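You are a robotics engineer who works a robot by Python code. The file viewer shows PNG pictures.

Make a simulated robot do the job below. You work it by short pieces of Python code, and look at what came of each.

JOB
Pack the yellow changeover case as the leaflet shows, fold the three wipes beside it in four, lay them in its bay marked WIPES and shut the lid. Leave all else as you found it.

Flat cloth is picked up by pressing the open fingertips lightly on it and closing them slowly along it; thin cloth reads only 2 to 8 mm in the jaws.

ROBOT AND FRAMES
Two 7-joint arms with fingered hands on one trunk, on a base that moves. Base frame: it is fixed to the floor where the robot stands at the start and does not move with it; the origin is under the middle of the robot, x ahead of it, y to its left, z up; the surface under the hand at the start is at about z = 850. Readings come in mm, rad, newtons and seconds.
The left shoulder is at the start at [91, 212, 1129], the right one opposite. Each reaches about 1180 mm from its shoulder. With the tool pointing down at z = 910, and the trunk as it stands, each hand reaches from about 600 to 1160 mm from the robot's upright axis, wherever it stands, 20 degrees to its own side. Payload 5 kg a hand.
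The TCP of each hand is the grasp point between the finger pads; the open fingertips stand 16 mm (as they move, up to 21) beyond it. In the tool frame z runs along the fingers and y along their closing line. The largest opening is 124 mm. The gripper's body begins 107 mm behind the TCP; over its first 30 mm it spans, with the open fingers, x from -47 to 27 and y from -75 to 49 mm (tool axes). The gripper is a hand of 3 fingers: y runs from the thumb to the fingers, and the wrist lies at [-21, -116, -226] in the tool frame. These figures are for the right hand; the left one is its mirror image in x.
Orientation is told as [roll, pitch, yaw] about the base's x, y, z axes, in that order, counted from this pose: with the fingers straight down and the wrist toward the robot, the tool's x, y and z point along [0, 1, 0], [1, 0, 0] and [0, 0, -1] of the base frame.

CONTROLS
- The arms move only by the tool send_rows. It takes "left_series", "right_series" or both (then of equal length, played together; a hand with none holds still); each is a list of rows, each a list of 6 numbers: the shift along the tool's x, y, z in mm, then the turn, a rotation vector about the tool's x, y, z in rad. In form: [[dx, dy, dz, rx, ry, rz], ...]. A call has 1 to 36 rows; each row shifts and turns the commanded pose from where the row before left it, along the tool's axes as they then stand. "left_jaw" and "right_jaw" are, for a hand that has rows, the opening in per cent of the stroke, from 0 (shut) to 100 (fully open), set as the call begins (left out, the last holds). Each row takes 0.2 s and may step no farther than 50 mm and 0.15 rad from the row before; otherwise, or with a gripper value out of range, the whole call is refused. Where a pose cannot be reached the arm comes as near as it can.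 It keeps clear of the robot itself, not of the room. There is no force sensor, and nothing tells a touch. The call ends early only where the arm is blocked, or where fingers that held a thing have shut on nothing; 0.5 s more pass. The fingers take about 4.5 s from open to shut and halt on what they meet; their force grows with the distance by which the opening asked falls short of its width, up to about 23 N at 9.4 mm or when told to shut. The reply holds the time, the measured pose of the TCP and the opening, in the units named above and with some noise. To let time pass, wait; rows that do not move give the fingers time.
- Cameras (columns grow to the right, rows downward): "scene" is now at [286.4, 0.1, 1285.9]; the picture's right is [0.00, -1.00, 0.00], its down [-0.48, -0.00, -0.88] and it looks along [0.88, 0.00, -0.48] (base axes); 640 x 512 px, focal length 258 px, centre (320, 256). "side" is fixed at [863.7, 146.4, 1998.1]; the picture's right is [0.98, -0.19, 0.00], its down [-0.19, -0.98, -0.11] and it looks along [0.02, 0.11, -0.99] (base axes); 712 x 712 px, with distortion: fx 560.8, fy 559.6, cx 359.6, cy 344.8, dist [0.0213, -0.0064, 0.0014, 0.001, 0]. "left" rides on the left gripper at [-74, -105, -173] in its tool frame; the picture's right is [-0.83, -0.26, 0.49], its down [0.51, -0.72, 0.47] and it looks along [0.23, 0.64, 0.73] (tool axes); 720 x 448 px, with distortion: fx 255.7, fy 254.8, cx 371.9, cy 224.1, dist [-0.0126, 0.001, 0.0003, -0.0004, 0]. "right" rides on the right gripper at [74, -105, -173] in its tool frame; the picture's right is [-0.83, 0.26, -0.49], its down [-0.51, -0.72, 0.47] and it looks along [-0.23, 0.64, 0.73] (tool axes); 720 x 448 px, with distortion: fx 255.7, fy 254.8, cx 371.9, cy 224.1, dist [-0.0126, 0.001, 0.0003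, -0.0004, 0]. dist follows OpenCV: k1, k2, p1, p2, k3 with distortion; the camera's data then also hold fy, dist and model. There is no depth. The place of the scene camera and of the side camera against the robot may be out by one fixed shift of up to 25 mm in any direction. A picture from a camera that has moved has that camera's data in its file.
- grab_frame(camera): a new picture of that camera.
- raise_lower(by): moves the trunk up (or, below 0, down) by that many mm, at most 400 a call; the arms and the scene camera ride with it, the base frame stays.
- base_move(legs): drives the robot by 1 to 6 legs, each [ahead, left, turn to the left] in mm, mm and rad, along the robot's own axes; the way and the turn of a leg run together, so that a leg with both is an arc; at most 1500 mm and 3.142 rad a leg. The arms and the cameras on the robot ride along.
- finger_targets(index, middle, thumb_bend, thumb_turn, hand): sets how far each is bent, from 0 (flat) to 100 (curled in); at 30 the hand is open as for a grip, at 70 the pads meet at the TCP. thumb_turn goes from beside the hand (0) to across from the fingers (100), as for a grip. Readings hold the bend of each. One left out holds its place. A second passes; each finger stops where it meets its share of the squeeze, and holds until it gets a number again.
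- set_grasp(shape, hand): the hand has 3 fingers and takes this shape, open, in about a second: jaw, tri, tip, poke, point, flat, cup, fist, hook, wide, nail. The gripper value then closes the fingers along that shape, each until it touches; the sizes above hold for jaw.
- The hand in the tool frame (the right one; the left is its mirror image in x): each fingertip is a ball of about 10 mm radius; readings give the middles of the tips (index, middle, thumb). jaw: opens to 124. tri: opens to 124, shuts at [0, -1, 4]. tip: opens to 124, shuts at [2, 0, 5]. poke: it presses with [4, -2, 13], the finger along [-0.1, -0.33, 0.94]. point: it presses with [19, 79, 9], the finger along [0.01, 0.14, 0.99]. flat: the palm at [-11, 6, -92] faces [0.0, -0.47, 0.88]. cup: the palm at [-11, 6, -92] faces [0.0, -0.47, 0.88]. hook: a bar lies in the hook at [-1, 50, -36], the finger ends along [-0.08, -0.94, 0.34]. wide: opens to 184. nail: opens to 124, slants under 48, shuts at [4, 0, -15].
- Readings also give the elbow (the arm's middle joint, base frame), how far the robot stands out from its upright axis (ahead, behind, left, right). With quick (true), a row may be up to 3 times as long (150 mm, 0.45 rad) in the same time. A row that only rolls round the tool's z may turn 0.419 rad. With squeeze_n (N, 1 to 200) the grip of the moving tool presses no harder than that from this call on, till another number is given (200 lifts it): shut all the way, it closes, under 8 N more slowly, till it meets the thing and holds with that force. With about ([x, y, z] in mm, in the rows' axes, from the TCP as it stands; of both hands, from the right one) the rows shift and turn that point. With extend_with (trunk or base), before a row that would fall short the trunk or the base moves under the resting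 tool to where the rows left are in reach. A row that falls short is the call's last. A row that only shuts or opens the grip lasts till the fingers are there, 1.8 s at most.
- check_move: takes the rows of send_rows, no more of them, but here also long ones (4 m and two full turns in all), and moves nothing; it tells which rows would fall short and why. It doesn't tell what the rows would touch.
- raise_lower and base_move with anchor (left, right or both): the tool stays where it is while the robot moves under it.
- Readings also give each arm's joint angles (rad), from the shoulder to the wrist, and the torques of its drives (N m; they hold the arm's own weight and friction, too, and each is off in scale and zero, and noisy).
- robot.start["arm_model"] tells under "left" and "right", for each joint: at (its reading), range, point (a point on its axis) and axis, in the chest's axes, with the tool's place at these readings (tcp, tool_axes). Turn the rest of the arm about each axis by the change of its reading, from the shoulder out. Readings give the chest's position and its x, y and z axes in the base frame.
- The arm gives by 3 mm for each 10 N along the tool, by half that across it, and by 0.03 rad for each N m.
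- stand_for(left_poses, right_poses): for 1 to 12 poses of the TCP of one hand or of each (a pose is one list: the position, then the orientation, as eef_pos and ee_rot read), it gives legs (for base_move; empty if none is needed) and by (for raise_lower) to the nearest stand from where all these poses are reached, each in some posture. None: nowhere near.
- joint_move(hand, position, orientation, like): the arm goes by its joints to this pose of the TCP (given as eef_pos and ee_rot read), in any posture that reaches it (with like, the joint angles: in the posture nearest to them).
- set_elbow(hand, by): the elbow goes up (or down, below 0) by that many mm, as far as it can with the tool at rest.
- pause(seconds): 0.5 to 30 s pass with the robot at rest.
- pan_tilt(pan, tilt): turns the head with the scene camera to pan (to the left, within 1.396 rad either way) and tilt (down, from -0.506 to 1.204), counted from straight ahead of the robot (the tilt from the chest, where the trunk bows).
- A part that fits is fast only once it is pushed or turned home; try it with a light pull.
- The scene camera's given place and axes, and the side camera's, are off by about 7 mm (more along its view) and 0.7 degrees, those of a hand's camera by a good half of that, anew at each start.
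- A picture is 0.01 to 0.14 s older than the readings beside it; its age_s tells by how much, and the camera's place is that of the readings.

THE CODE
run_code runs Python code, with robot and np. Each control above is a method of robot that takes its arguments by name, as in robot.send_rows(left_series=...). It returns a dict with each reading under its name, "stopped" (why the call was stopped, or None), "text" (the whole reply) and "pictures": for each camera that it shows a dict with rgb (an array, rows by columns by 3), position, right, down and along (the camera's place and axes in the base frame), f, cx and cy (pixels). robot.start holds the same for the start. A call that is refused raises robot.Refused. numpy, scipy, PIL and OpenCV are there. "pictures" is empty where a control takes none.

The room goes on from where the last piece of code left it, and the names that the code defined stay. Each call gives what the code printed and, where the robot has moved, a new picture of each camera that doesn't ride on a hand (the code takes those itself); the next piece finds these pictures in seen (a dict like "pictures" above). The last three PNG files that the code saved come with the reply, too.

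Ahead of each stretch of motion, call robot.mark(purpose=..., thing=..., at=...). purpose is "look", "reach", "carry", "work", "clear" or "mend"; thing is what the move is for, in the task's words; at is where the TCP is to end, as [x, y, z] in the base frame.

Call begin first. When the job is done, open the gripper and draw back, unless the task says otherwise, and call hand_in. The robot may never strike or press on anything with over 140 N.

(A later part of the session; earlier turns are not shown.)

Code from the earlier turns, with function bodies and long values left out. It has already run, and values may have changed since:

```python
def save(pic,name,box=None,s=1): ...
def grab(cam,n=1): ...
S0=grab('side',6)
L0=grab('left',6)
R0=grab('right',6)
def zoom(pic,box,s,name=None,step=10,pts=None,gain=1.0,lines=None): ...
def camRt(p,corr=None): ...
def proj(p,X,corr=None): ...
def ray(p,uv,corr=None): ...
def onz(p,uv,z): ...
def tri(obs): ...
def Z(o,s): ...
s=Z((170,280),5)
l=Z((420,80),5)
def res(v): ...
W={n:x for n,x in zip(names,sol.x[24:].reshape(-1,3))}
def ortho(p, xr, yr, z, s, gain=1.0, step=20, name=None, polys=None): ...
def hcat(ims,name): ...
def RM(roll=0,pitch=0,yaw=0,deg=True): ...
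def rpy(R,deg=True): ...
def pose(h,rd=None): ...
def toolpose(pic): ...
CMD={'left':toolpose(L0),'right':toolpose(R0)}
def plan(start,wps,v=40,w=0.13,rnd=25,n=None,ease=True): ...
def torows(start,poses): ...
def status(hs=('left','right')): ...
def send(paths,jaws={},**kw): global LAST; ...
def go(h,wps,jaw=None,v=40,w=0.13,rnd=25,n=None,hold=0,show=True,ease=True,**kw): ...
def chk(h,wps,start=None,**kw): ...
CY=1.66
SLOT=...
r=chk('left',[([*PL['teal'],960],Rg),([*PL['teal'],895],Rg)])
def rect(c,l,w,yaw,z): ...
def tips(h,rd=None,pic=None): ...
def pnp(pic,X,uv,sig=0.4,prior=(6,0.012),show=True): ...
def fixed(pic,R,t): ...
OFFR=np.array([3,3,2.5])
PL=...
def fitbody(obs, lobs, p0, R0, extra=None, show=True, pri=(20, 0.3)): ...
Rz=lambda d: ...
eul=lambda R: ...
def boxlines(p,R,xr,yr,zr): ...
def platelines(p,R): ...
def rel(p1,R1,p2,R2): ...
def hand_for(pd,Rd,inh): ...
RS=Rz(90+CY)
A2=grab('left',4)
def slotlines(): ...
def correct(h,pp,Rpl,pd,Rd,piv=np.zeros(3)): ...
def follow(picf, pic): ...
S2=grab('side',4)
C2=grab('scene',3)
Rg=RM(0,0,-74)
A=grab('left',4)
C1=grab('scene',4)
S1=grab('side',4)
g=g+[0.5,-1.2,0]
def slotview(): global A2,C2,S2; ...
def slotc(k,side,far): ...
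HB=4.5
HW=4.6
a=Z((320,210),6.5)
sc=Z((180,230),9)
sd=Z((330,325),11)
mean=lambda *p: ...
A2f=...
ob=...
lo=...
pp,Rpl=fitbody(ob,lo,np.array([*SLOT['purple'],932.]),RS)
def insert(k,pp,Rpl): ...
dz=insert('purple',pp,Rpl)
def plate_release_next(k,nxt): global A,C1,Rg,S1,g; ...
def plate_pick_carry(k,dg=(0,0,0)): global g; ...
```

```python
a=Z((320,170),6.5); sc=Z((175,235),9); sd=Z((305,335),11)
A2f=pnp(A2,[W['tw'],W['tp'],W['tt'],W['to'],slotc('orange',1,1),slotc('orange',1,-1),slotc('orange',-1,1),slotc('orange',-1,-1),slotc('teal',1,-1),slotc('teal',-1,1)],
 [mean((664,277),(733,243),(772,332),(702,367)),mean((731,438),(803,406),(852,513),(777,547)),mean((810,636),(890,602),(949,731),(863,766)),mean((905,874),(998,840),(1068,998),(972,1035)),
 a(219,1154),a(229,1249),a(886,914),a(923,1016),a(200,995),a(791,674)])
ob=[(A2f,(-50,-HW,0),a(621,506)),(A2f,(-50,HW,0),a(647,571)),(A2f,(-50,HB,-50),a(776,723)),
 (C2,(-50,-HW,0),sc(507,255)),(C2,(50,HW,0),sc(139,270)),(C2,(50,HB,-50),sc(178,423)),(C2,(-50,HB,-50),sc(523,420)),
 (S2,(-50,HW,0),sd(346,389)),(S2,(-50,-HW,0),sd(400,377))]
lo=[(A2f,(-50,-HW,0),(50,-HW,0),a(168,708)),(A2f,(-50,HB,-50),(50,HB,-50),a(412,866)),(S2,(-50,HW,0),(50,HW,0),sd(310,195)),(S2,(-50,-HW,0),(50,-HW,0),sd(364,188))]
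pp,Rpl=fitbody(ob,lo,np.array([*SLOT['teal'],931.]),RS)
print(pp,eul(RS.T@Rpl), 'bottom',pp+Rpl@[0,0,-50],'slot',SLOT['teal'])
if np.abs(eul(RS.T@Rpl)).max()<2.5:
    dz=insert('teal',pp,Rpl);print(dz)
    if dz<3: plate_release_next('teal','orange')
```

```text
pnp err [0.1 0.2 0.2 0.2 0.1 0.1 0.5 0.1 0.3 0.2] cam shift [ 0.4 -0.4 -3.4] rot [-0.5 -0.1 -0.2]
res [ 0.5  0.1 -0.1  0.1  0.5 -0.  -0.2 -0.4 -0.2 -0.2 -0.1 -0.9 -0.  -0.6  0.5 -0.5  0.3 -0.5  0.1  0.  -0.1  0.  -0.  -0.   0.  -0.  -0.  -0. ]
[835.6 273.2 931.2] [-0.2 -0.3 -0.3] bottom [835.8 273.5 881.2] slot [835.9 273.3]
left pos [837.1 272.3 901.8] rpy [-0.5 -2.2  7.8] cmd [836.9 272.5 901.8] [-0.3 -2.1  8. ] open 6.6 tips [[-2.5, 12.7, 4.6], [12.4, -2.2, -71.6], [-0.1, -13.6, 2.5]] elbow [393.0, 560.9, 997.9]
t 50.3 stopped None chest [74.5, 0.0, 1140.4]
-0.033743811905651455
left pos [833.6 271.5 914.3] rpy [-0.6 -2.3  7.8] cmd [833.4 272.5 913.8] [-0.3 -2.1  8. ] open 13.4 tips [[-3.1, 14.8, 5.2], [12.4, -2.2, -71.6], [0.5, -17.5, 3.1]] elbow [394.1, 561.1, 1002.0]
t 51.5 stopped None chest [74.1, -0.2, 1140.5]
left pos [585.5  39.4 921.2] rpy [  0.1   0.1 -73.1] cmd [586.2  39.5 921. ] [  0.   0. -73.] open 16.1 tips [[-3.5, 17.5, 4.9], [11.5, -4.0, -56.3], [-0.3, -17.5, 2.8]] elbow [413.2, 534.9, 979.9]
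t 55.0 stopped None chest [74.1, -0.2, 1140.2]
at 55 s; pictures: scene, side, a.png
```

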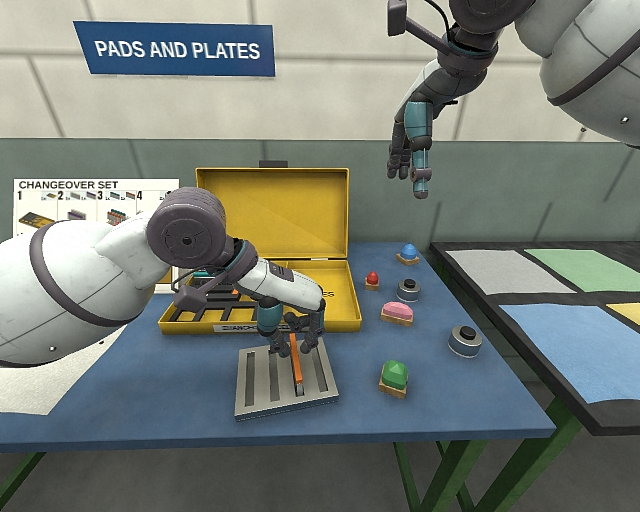

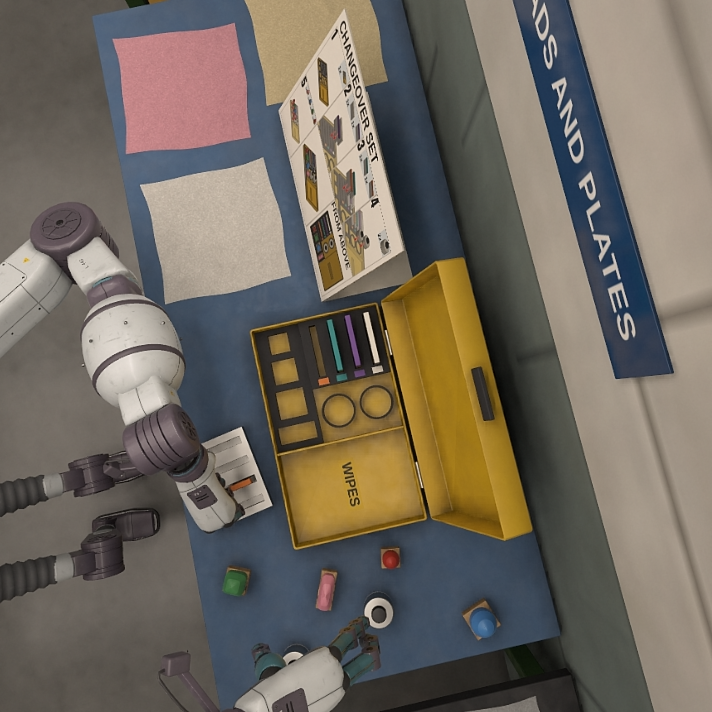

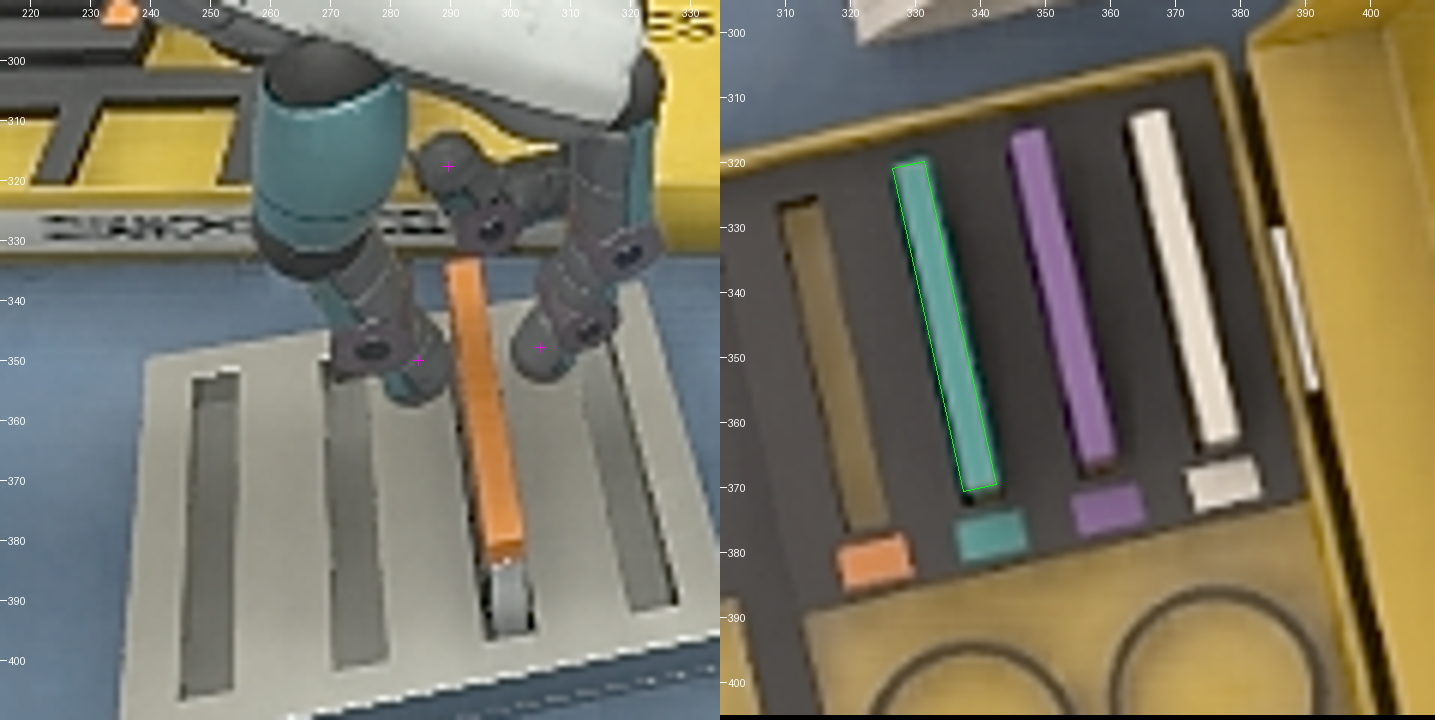

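```python
plate_pick_carry('orange',(0,0,0))
zoom(A2,(320,140,560,380),6,'b.png',20,gain=1.8)
hcat([zoom(C2,(168,243,248,313),9,None,10,gain=1.6),zoom(S2,(288,340,353,405),11,None,10,gain=1.6)],'a.png')
```

```text
left pos [585.5  39.9 899. ] rpy [  0.1   0.1 -73.1] cmd [586.2  39.5 899. ] [  0.   0. -73.] open 16.1 tips [[-3.5, 17.5, 4.9], [11.5, -4.0, -56.3], [-0.3, -17.5, 2.8]] elbow [406.1, 537.2, 969.9]
t 56.1 stopped None chest [74.3, -0.1, 1140.2]
left pos [585.7  39.8 898.9] rpy [  0.1   0.  -73. ] cmd [586.2  39.5 899. ] [  0.   0. -73.] open 7.0 tips [[-2.7, 10.5, 4.8], [11.3, -5.6, -63.1], [0.4, -13.3, 3.0]] elbow [406.1, 537.2, 969.9]
t 57.4 stopped None chest [74.4, -0.2, 1140.2]
left pos [800.9 271.4 928.8] rpy [ 0.  -2.4  7.2] cmd [800.1 271.4 929. ] [ 0.  -2.3  7.7] open 6.8 tips [[-2.7, 10.5, 4.8], [11.0, -3.1, -72.2], [-0.2, -12.8, 2.8]] elbow [379.0, 576.9, 1012.1]
t 61.4 stopped None chest [74.4, 0.1, 1141.4]
at 61 s; pictures: scene, side, b.png, a.png
```

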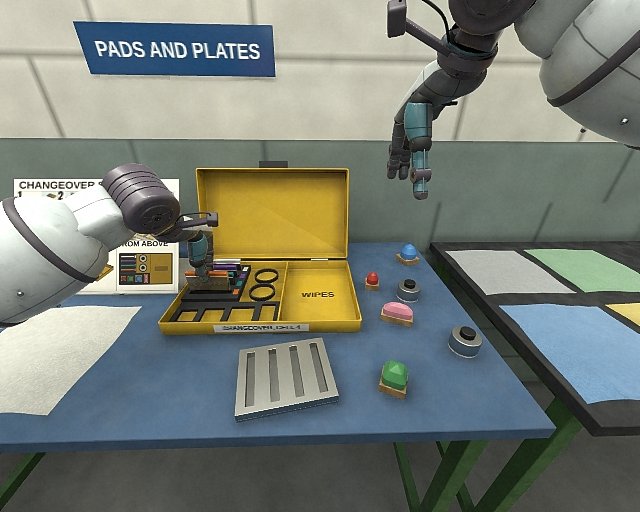

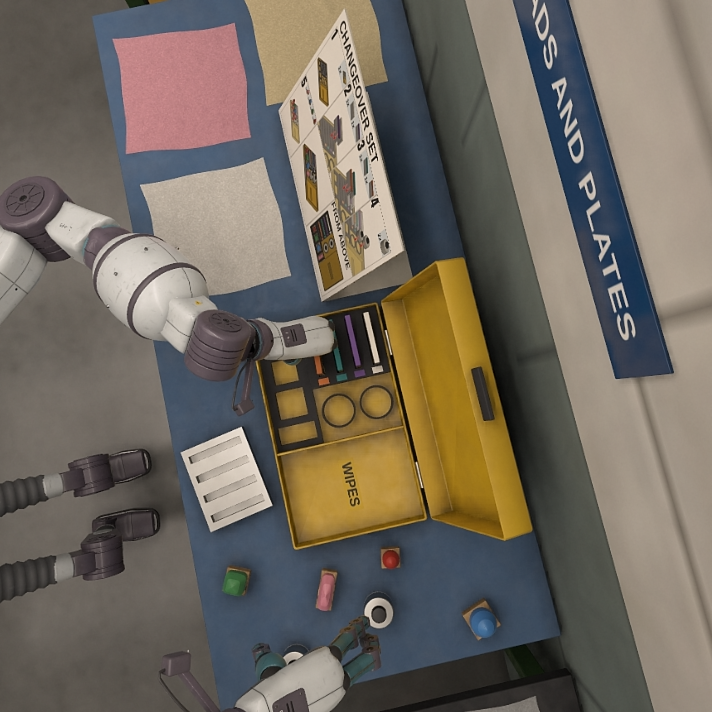

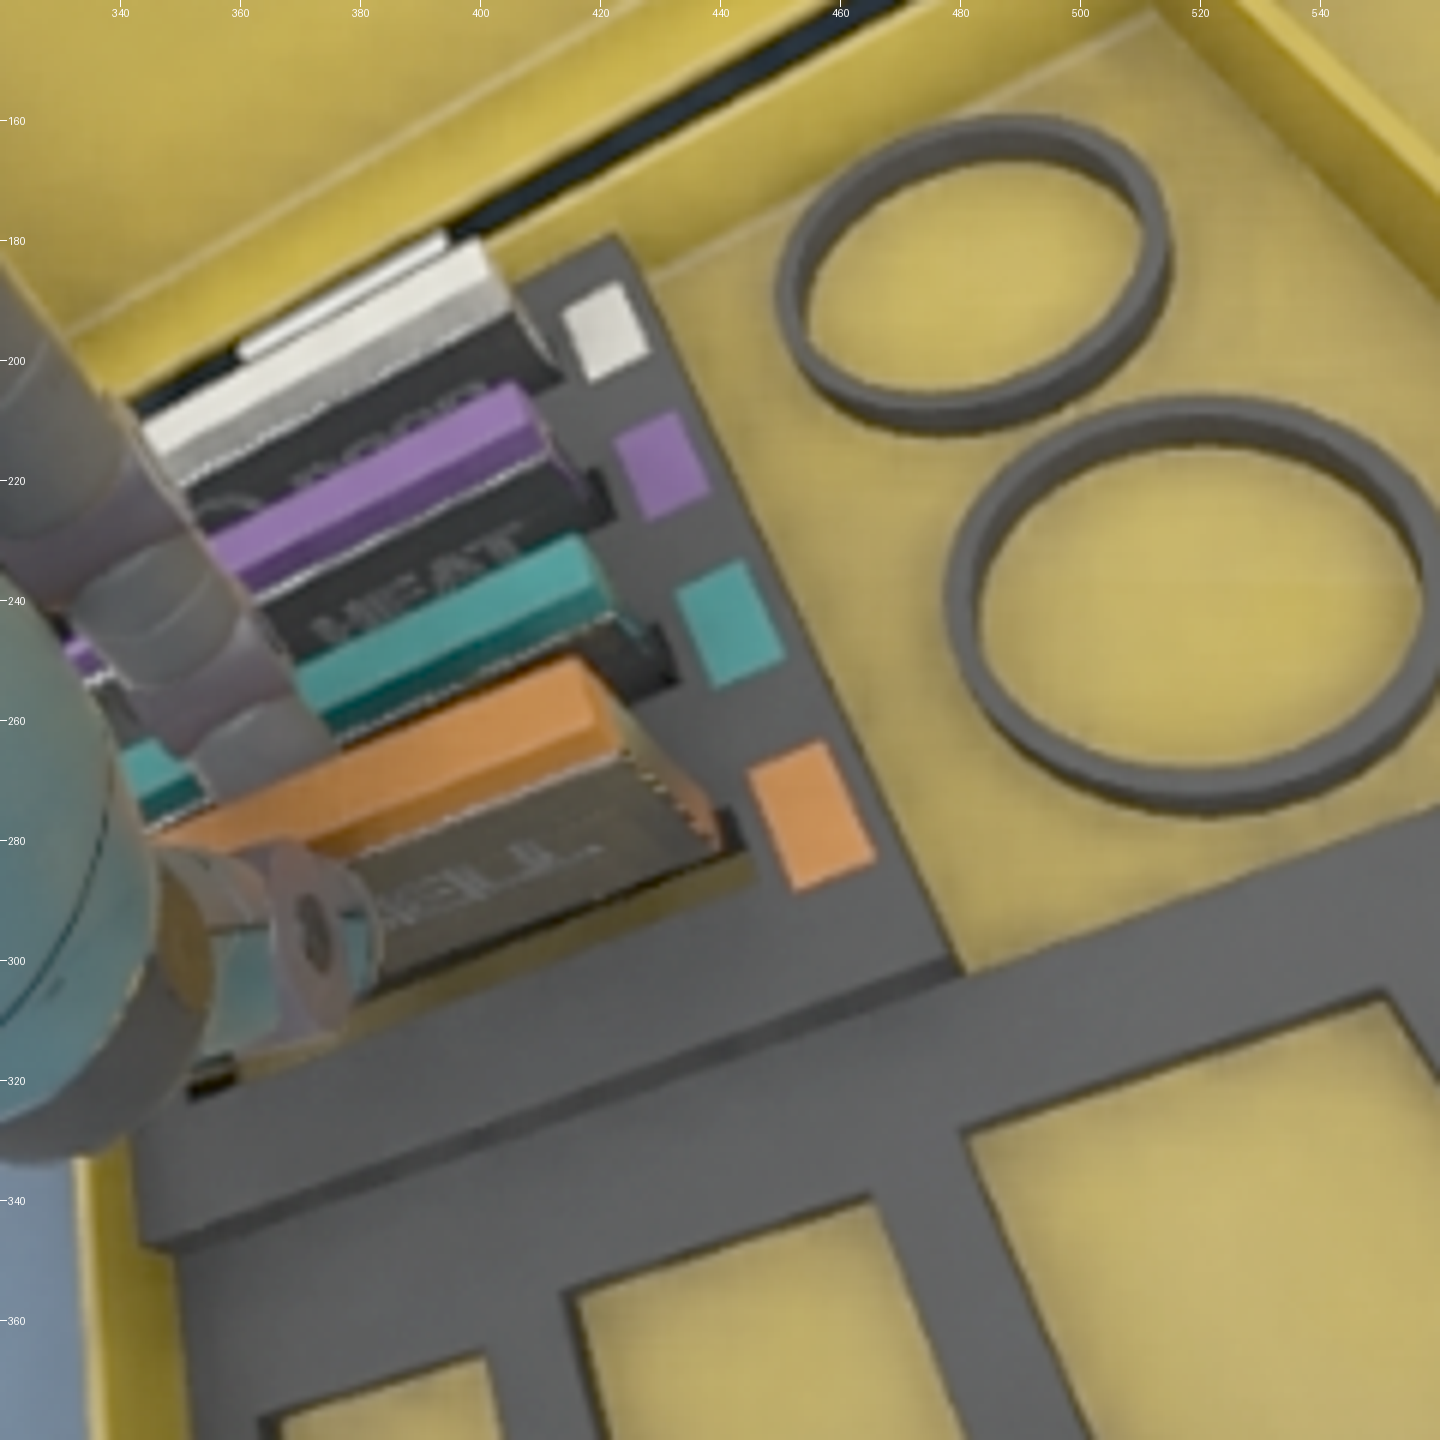

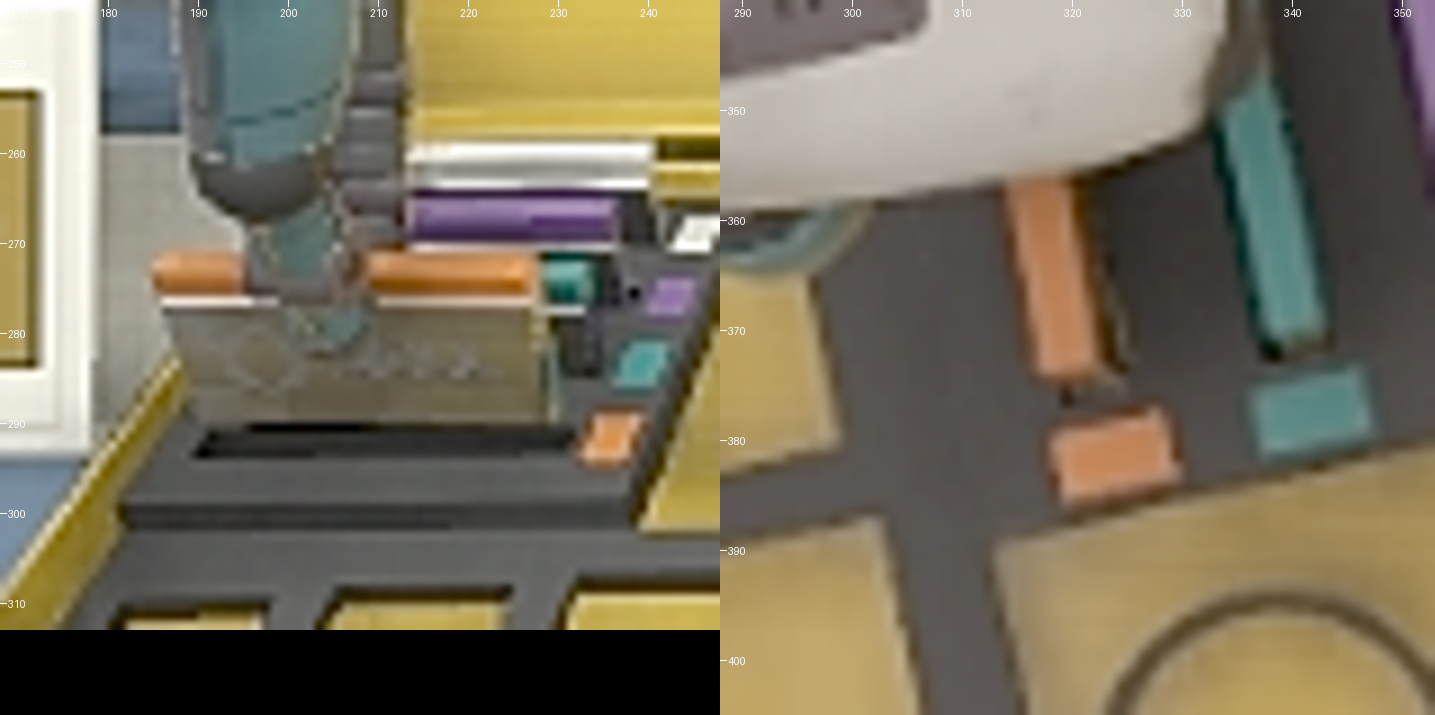

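```python
a=Z((320,140),6); sc=Z((168,243),9); sd=Z((288,340),11)
A2f=pnp(A2,[W['tw'],W['tp'],W['tt'],W['to'],slotc('orange',1,-1),slotc('orange',-1,1),W['bBL'],W['bBR'],W['gBL'],W['gBR'],W['rBL'],W['rBR']],
 [mean((562,314),(617,281),(652,351),(591,383)),mean((612,439),(676,410),(712,492),(649,524)),mean((675,590),(742,558),(787,659),(715,690)),mean((747,771),(821,740),(878,859),(797,893)),
 a(186,1104),a(728,806),a(959,1128),a(1386,987),a(561,1292),a(873,1191),a(257,1417),a(485,1349)])
ob=[(A2f,(-50,-HW,0),a(576,655)),(A2f,(-50,HW,0),a(598,714)),(A2f,(-50,HB,-50),a(720,851)),
 (C2,(-50,-HW,0),sc(532,253)),(C2,(50,HW,0),sc(152,267)),(C2,(50,HB,-50),sc(192,426)),(C2,(-50,HB,-50),sc(549,423)),
 (S2,(-50,HW,0),sd(322,381)),(S2,(-50,-HW,0),sd(374,370))]
lo=[(A2f,(-50,-HW,0),(50,-HW,0),a(160,830)),(A2f,(-50,HB,-50),(50,HB,-50),a(385,981)),(S2,(-50,HW,0),(50,HW,0),sd(289,195)),(S2,(-50,-HW,0),(50,-HW,0),sd(344,185))]
pp,Rpl=fitbody(ob,lo,np.array([*SLOT['orange'],931.]),RS)
print(pp,eul(RS.T@Rpl), 'bottom',pp+Rpl@[0,0,-50],'slot',SLOT['orange'])
AO=A2f
if np.abs(eul(RS.T@Rpl)).max()<2.5:
    dz=insert('orange',pp,Rpl);print(dz)
    if dz<3: plate_release_next('orange',None)
def circ(c,r,z,n=48): t=np.linspace(0,2*np.pi,n); return np.c_[c[0]+r*np.cos(t),c[1]+r*np.sin(t),np.full(n,z)]
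hcat([ortho(p_,(770,945),(85,205),863,5.5,gain=1.6,step=10) for p_ in (S0,AO)],'a.png')
print('divider',tri([(S0,s(1165,735)),(R0,r(880,411)),(L0,l(686,352))]) if callable(r) else tri([(S0,s(1165,735)),(R0,Z((0,80),4)(880,411)),(L0,l(686,352))]),tri([(S0,s(540,875)),(R0,Z((0,80),4)(416,885)),(L0,l(1428,866))]))
```

```text
pnp err [0.1 0.  0.1 0.1 0.2 0.1 0.2 0.3 0.8 0.6 1.1 0.4] cam shift [-1.2 -1.8 -4.8] rot [-0.2 -0.5 -0.1]
res [ 0.2 -0.2 -0.3  0.2  0.2  0.4  0.2 -0.2 -0.4 -0.1  0.  -1.   0.4 -0.3  0.3 -0.2  0.4 -0.2  0.4 -0.3 -0.1  0.2 -0.  -0.   0.  -0.  -0.  -0. ]
[798.9 271.5 931.5] [-0.6 -0.4 -1.2] bottom [799.4 271.9 881.5] slot [799.4 272.3]
left pos [800.8 271.8 902.2] rpy [-0.3 -1.9  8.7] cmd [800.6 272.2 901.5] [-0.4 -1.6  8.9] open 5.7 tips [[-2.7, 10.5, 4.8], [11.0, -3.1, -72.2], [-0.2, -12.8, 2.8]] elbow [375.1, 576.1, 1000.1]
t 63.1 stopped None chest [74.4, -0.0, 1141.4]
0.7269822294749702
left pos [797.7 271.5 913.2] rpy [-0.4 -1.9  8.6] cmd [797.1 272.2 913.5] [-0.4 -1.6  8.9] open 18.0 tips [[-1.9, 15.6, 5.6], [12.5, -3.2, -70.1], [0.1, -18.4, 1.8]] elbow [374.9, 576.8, 1004.1]
t 64.4 stopped None chest [74.2, -0.1, 1141.4]
divider [938.9  92.  876.5] [687.8  84.9 879.4]
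at 64 s; pictures: scene, side, a.png
```

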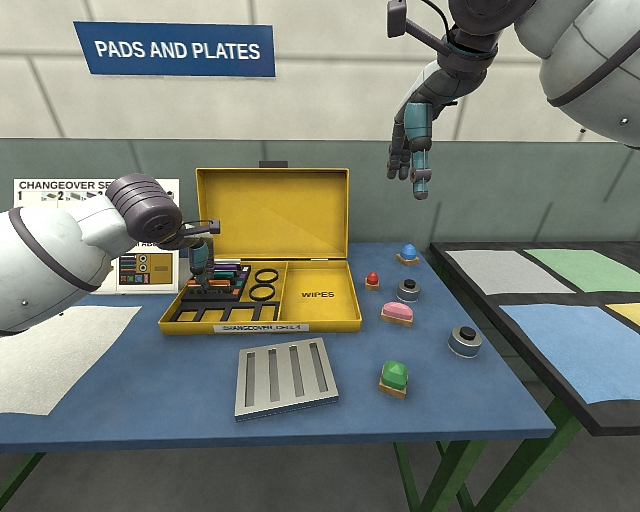

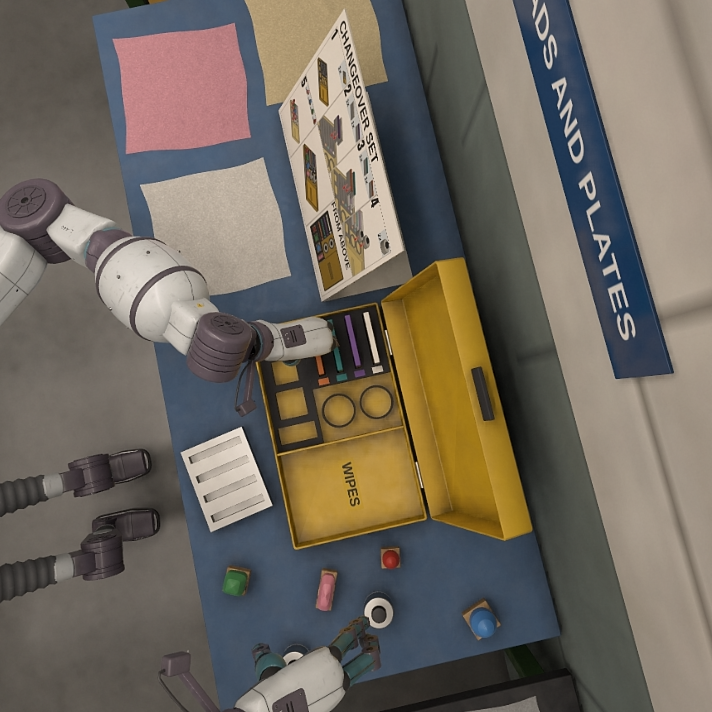

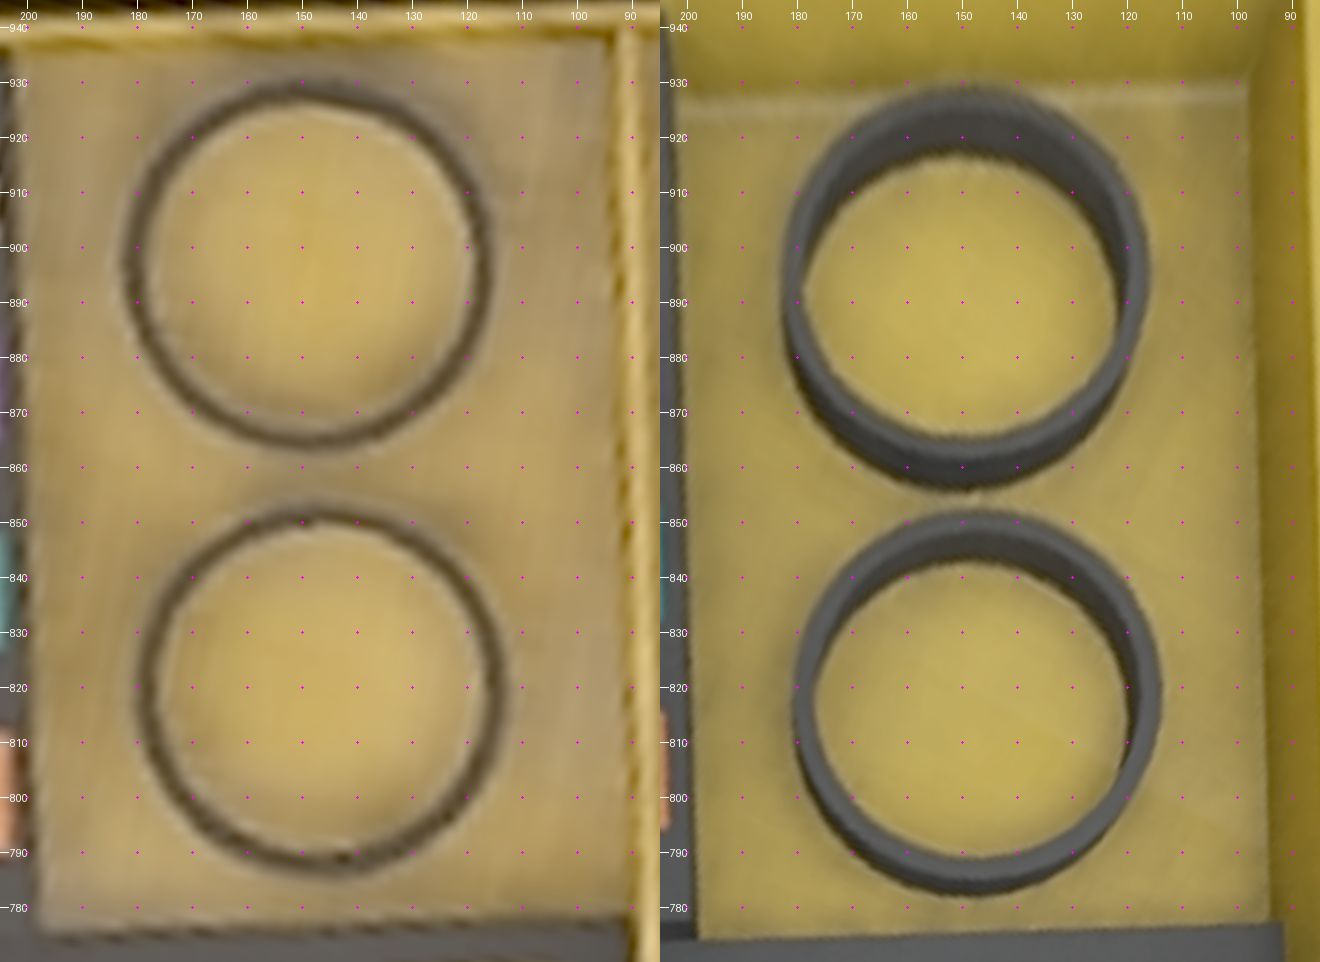

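```python
RING={'far':np.array([896.3,148.8]),'near':np.array([819.0,146.5])}
CUP={1:np.array([823.4,-240.2]),2:np.array([652,-306.3])}
for yw in (60,75,90):
    Rc_=RM(0,0,yw)
    print(yw); chk('right',[([*CUP[1],930],Rc_),([*CUP[1],876],Rc_),([*CUP[1],950],Rc_),([*RING['far'],950],Rc_),([*RING['far'],882],Rc_)],v=48,w=0.145)
    chk('right',[([*CUP[2],930],Rc_),([*CUP[2],876],Rc_),([*CUP[2],950],Rc_),([*RING['near'],950],Rc_),([*RING['near'],882],Rc_)],v=48,w=0.145)
C0b=grab('scene',8);S0b=grab('side',8);R0b=grab('right',8)
cz=Z((355,235),8)
def cyl(c,r,z0,z1): return [circ(c,r,z0),circ(c,r,z1)]
ln=[]
for k in CUP: ln+=cyl(CUP[k],28,848,879)+cyl(CUP[k],14,879,888.6)
zoom(C0b,(355,235,490,405),8,'c.png',10,gain=1.2,lines=[proj(C0b,x) for x in ln])
zoom(R0b,(265,225,415,448),6,'b.png',10,gain=1.3,lines=[proj(R0b,x) for x in ln])
```

```text
60
22 every row is in reach
right fingertips at the last pose, as now bent (base frame): [[924.0, 214.0, 878.0], [946.0, 203.0, 877.0], [861.0, 86.0, 880.0]]
23 every row is in reach
right fingertips at the last pose, as now bent (base frame): [[847.0, 212.0, 878.0], [869.0, 200.0, 877.0], [783.0, 84.0, 880.0]]
75
23 every row is in reach
right fingertips at the last pose, as now bent (base frame): [[906.0, 219.0, 878.0], [931.0, 214.0, 877.0], [878.0, 79.0, 880.0]]
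25 every row is in reach
right fingertips at the last pose, as now bent (base frame): [[829.0, 217.0, 878.0], [853.0, 211.0, 877.0], [801.0, 76.0, 880.0]]
90
25 every row is in reach
right fingertips at the last pose, as now bent (base frame): [[887.0, 220.0, 878.0], [912.0, 221.0, 877.0], [896.0, 77.0, 880.0]]
27 every row is in reach
right fingertips at the last pose, as now bent (base frame): [[810.0, 217.0, 878.0], [835.0, 218.0, 877.0], [819.0, 74.0, 880.0]]
at 64 s; pictures: scene, side, c.png, b.png
```

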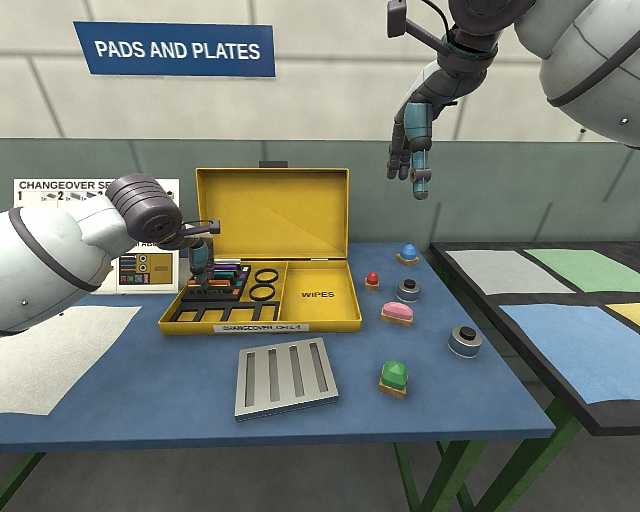

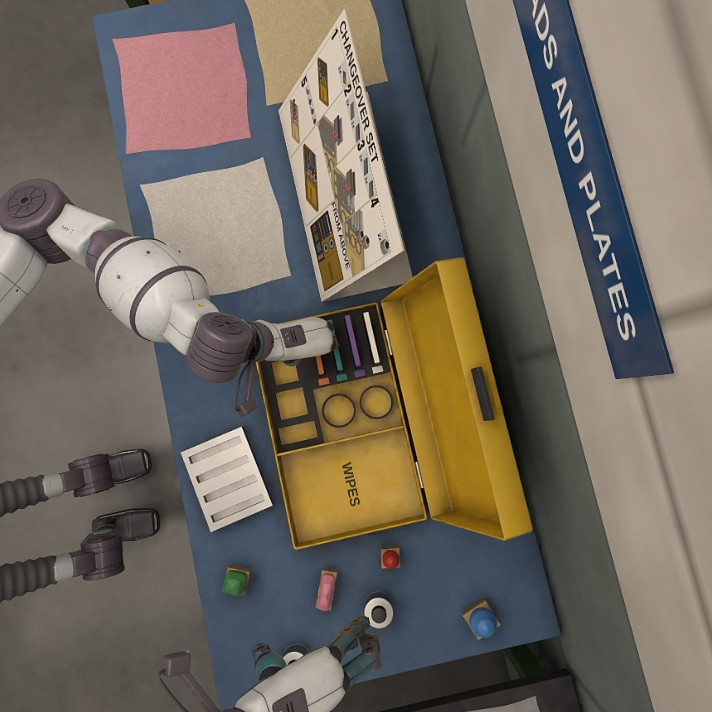

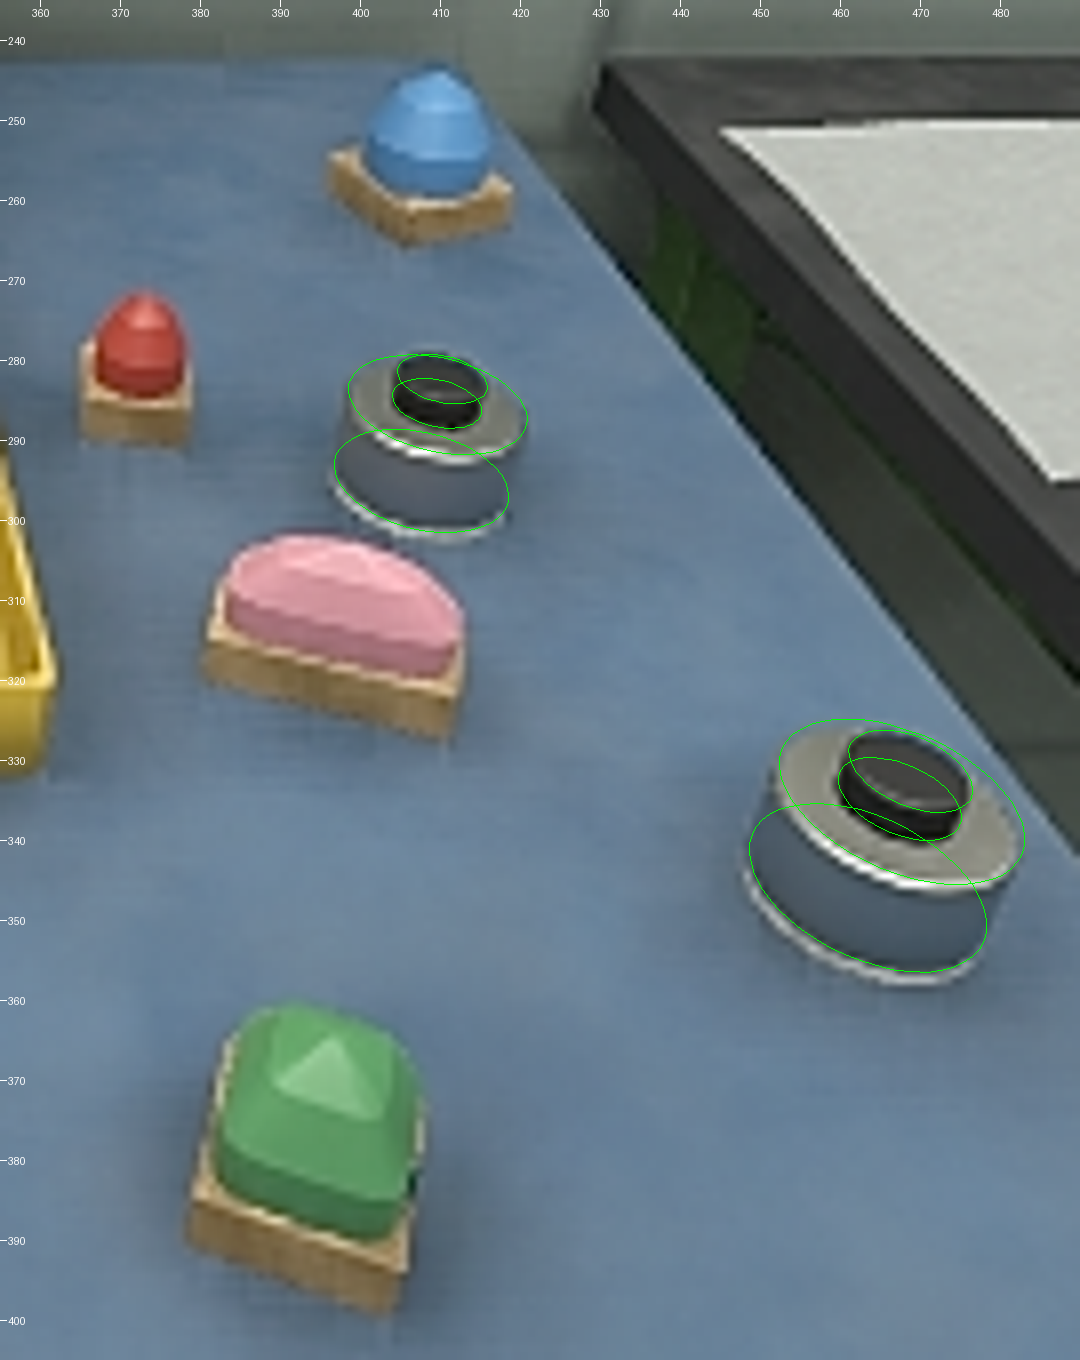

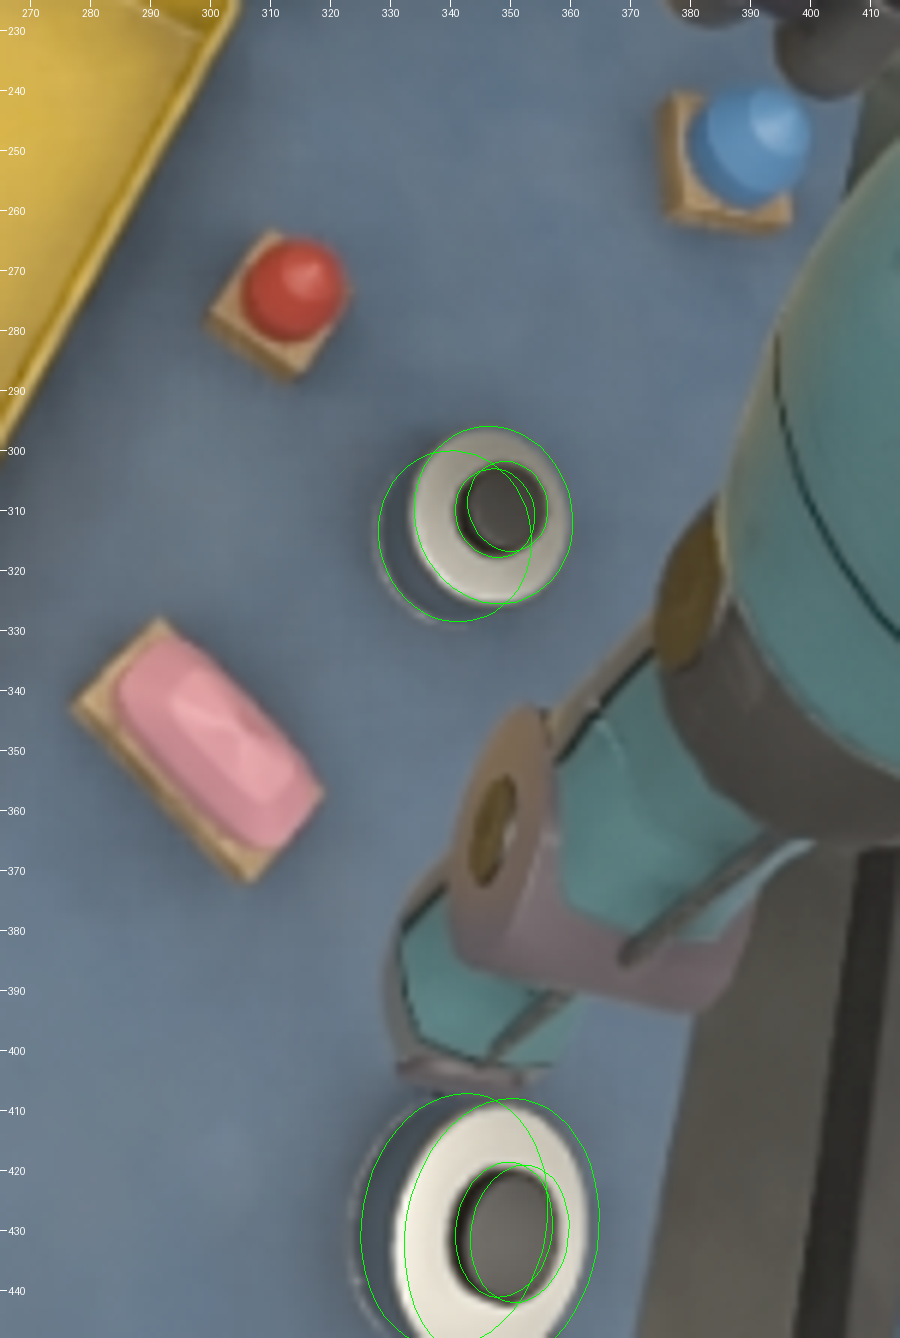

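```python
CUP={1:np.array([823.2,-239.6]),2:np.array([651.5,-304.8])}
Rc_=RM(0,0,78)
def at(h,pos,R,off): return np.array(pos,float)-R@np.array(off,float)   # TCP such that tool point off is at pos
g=at('right',[*CUP[1],874.5],Rc_,[-3,0,0])
robot.mark(purpose='reach',thing='first ink cup',at=g.tolist())
p,R=CMD['left']
pl=plan(CMD['left'],[(p+[-5,0,60],R),([650,470,1020],RM(0,0,-20))],v=25,rnd=40)
pr=plan(CMD['right'],[(g+[0,0,90],Rc_),(g+[0,0,36],Rc_)],v=30,rnd=50)
send({'left':pl,'right':pr},{'right':62,'left':50}); status()
B=grab('right',5);C1=grab('scene',5);S1=grab('side',5)
T=tips('right',pic=B)
ln=cyl(CUP[1],28,846,878)+cyl(CUP[1],14,878,888)
zoom(B,(220,170,480,390),5,'b.png',20,gain=1.5,pts=proj(B,T),lines=[proj(B,x) for x in ln])
hcat([zoom(C1,(365,235,455,315),8,None,10,pts=proj(C1,T),gain=1.4),zoom(S1,(335,560,425,650),7,None,10,pts=proj(S1,T),gain=1.4)],'a.png')
zoom(B,(0,0,720,448),2,'c.png',50,gain=1.3,pts=proj(B,np.array([W[k] for k in W])))
```

```text
left pos [ 650.8  470.4 1020.1] rpy [ -0.1  -0.3 -20.2] cmd [ 650.  470. 1020.] [  0.   0. -20.] open 60.1 tips [[0.2, 41.2, 4.2], [13.1, -4.1, -57.0], [0.8, -41.4, 2.9]] elbow [152.9, 686.9, 1121.0]
right pos [ 820.2 -239.4  910.2] rpy [ 0.   0.1 77.9] cmd [ 820.3 -239.   910.5] [ 0.  0. 78.] open 76.6 tips [[8.7, 48.2, 4.6], [-15.7, 47.3, 5.2], [-0.2, -49.9, 2.8]] elbow [426.1, -544.1, 1044.1]
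t 67.7 stopped None chest [74.5, 0.0, 1140.6]
at 68 s; pictures: scene, side, b.png, a.png, c.png
```

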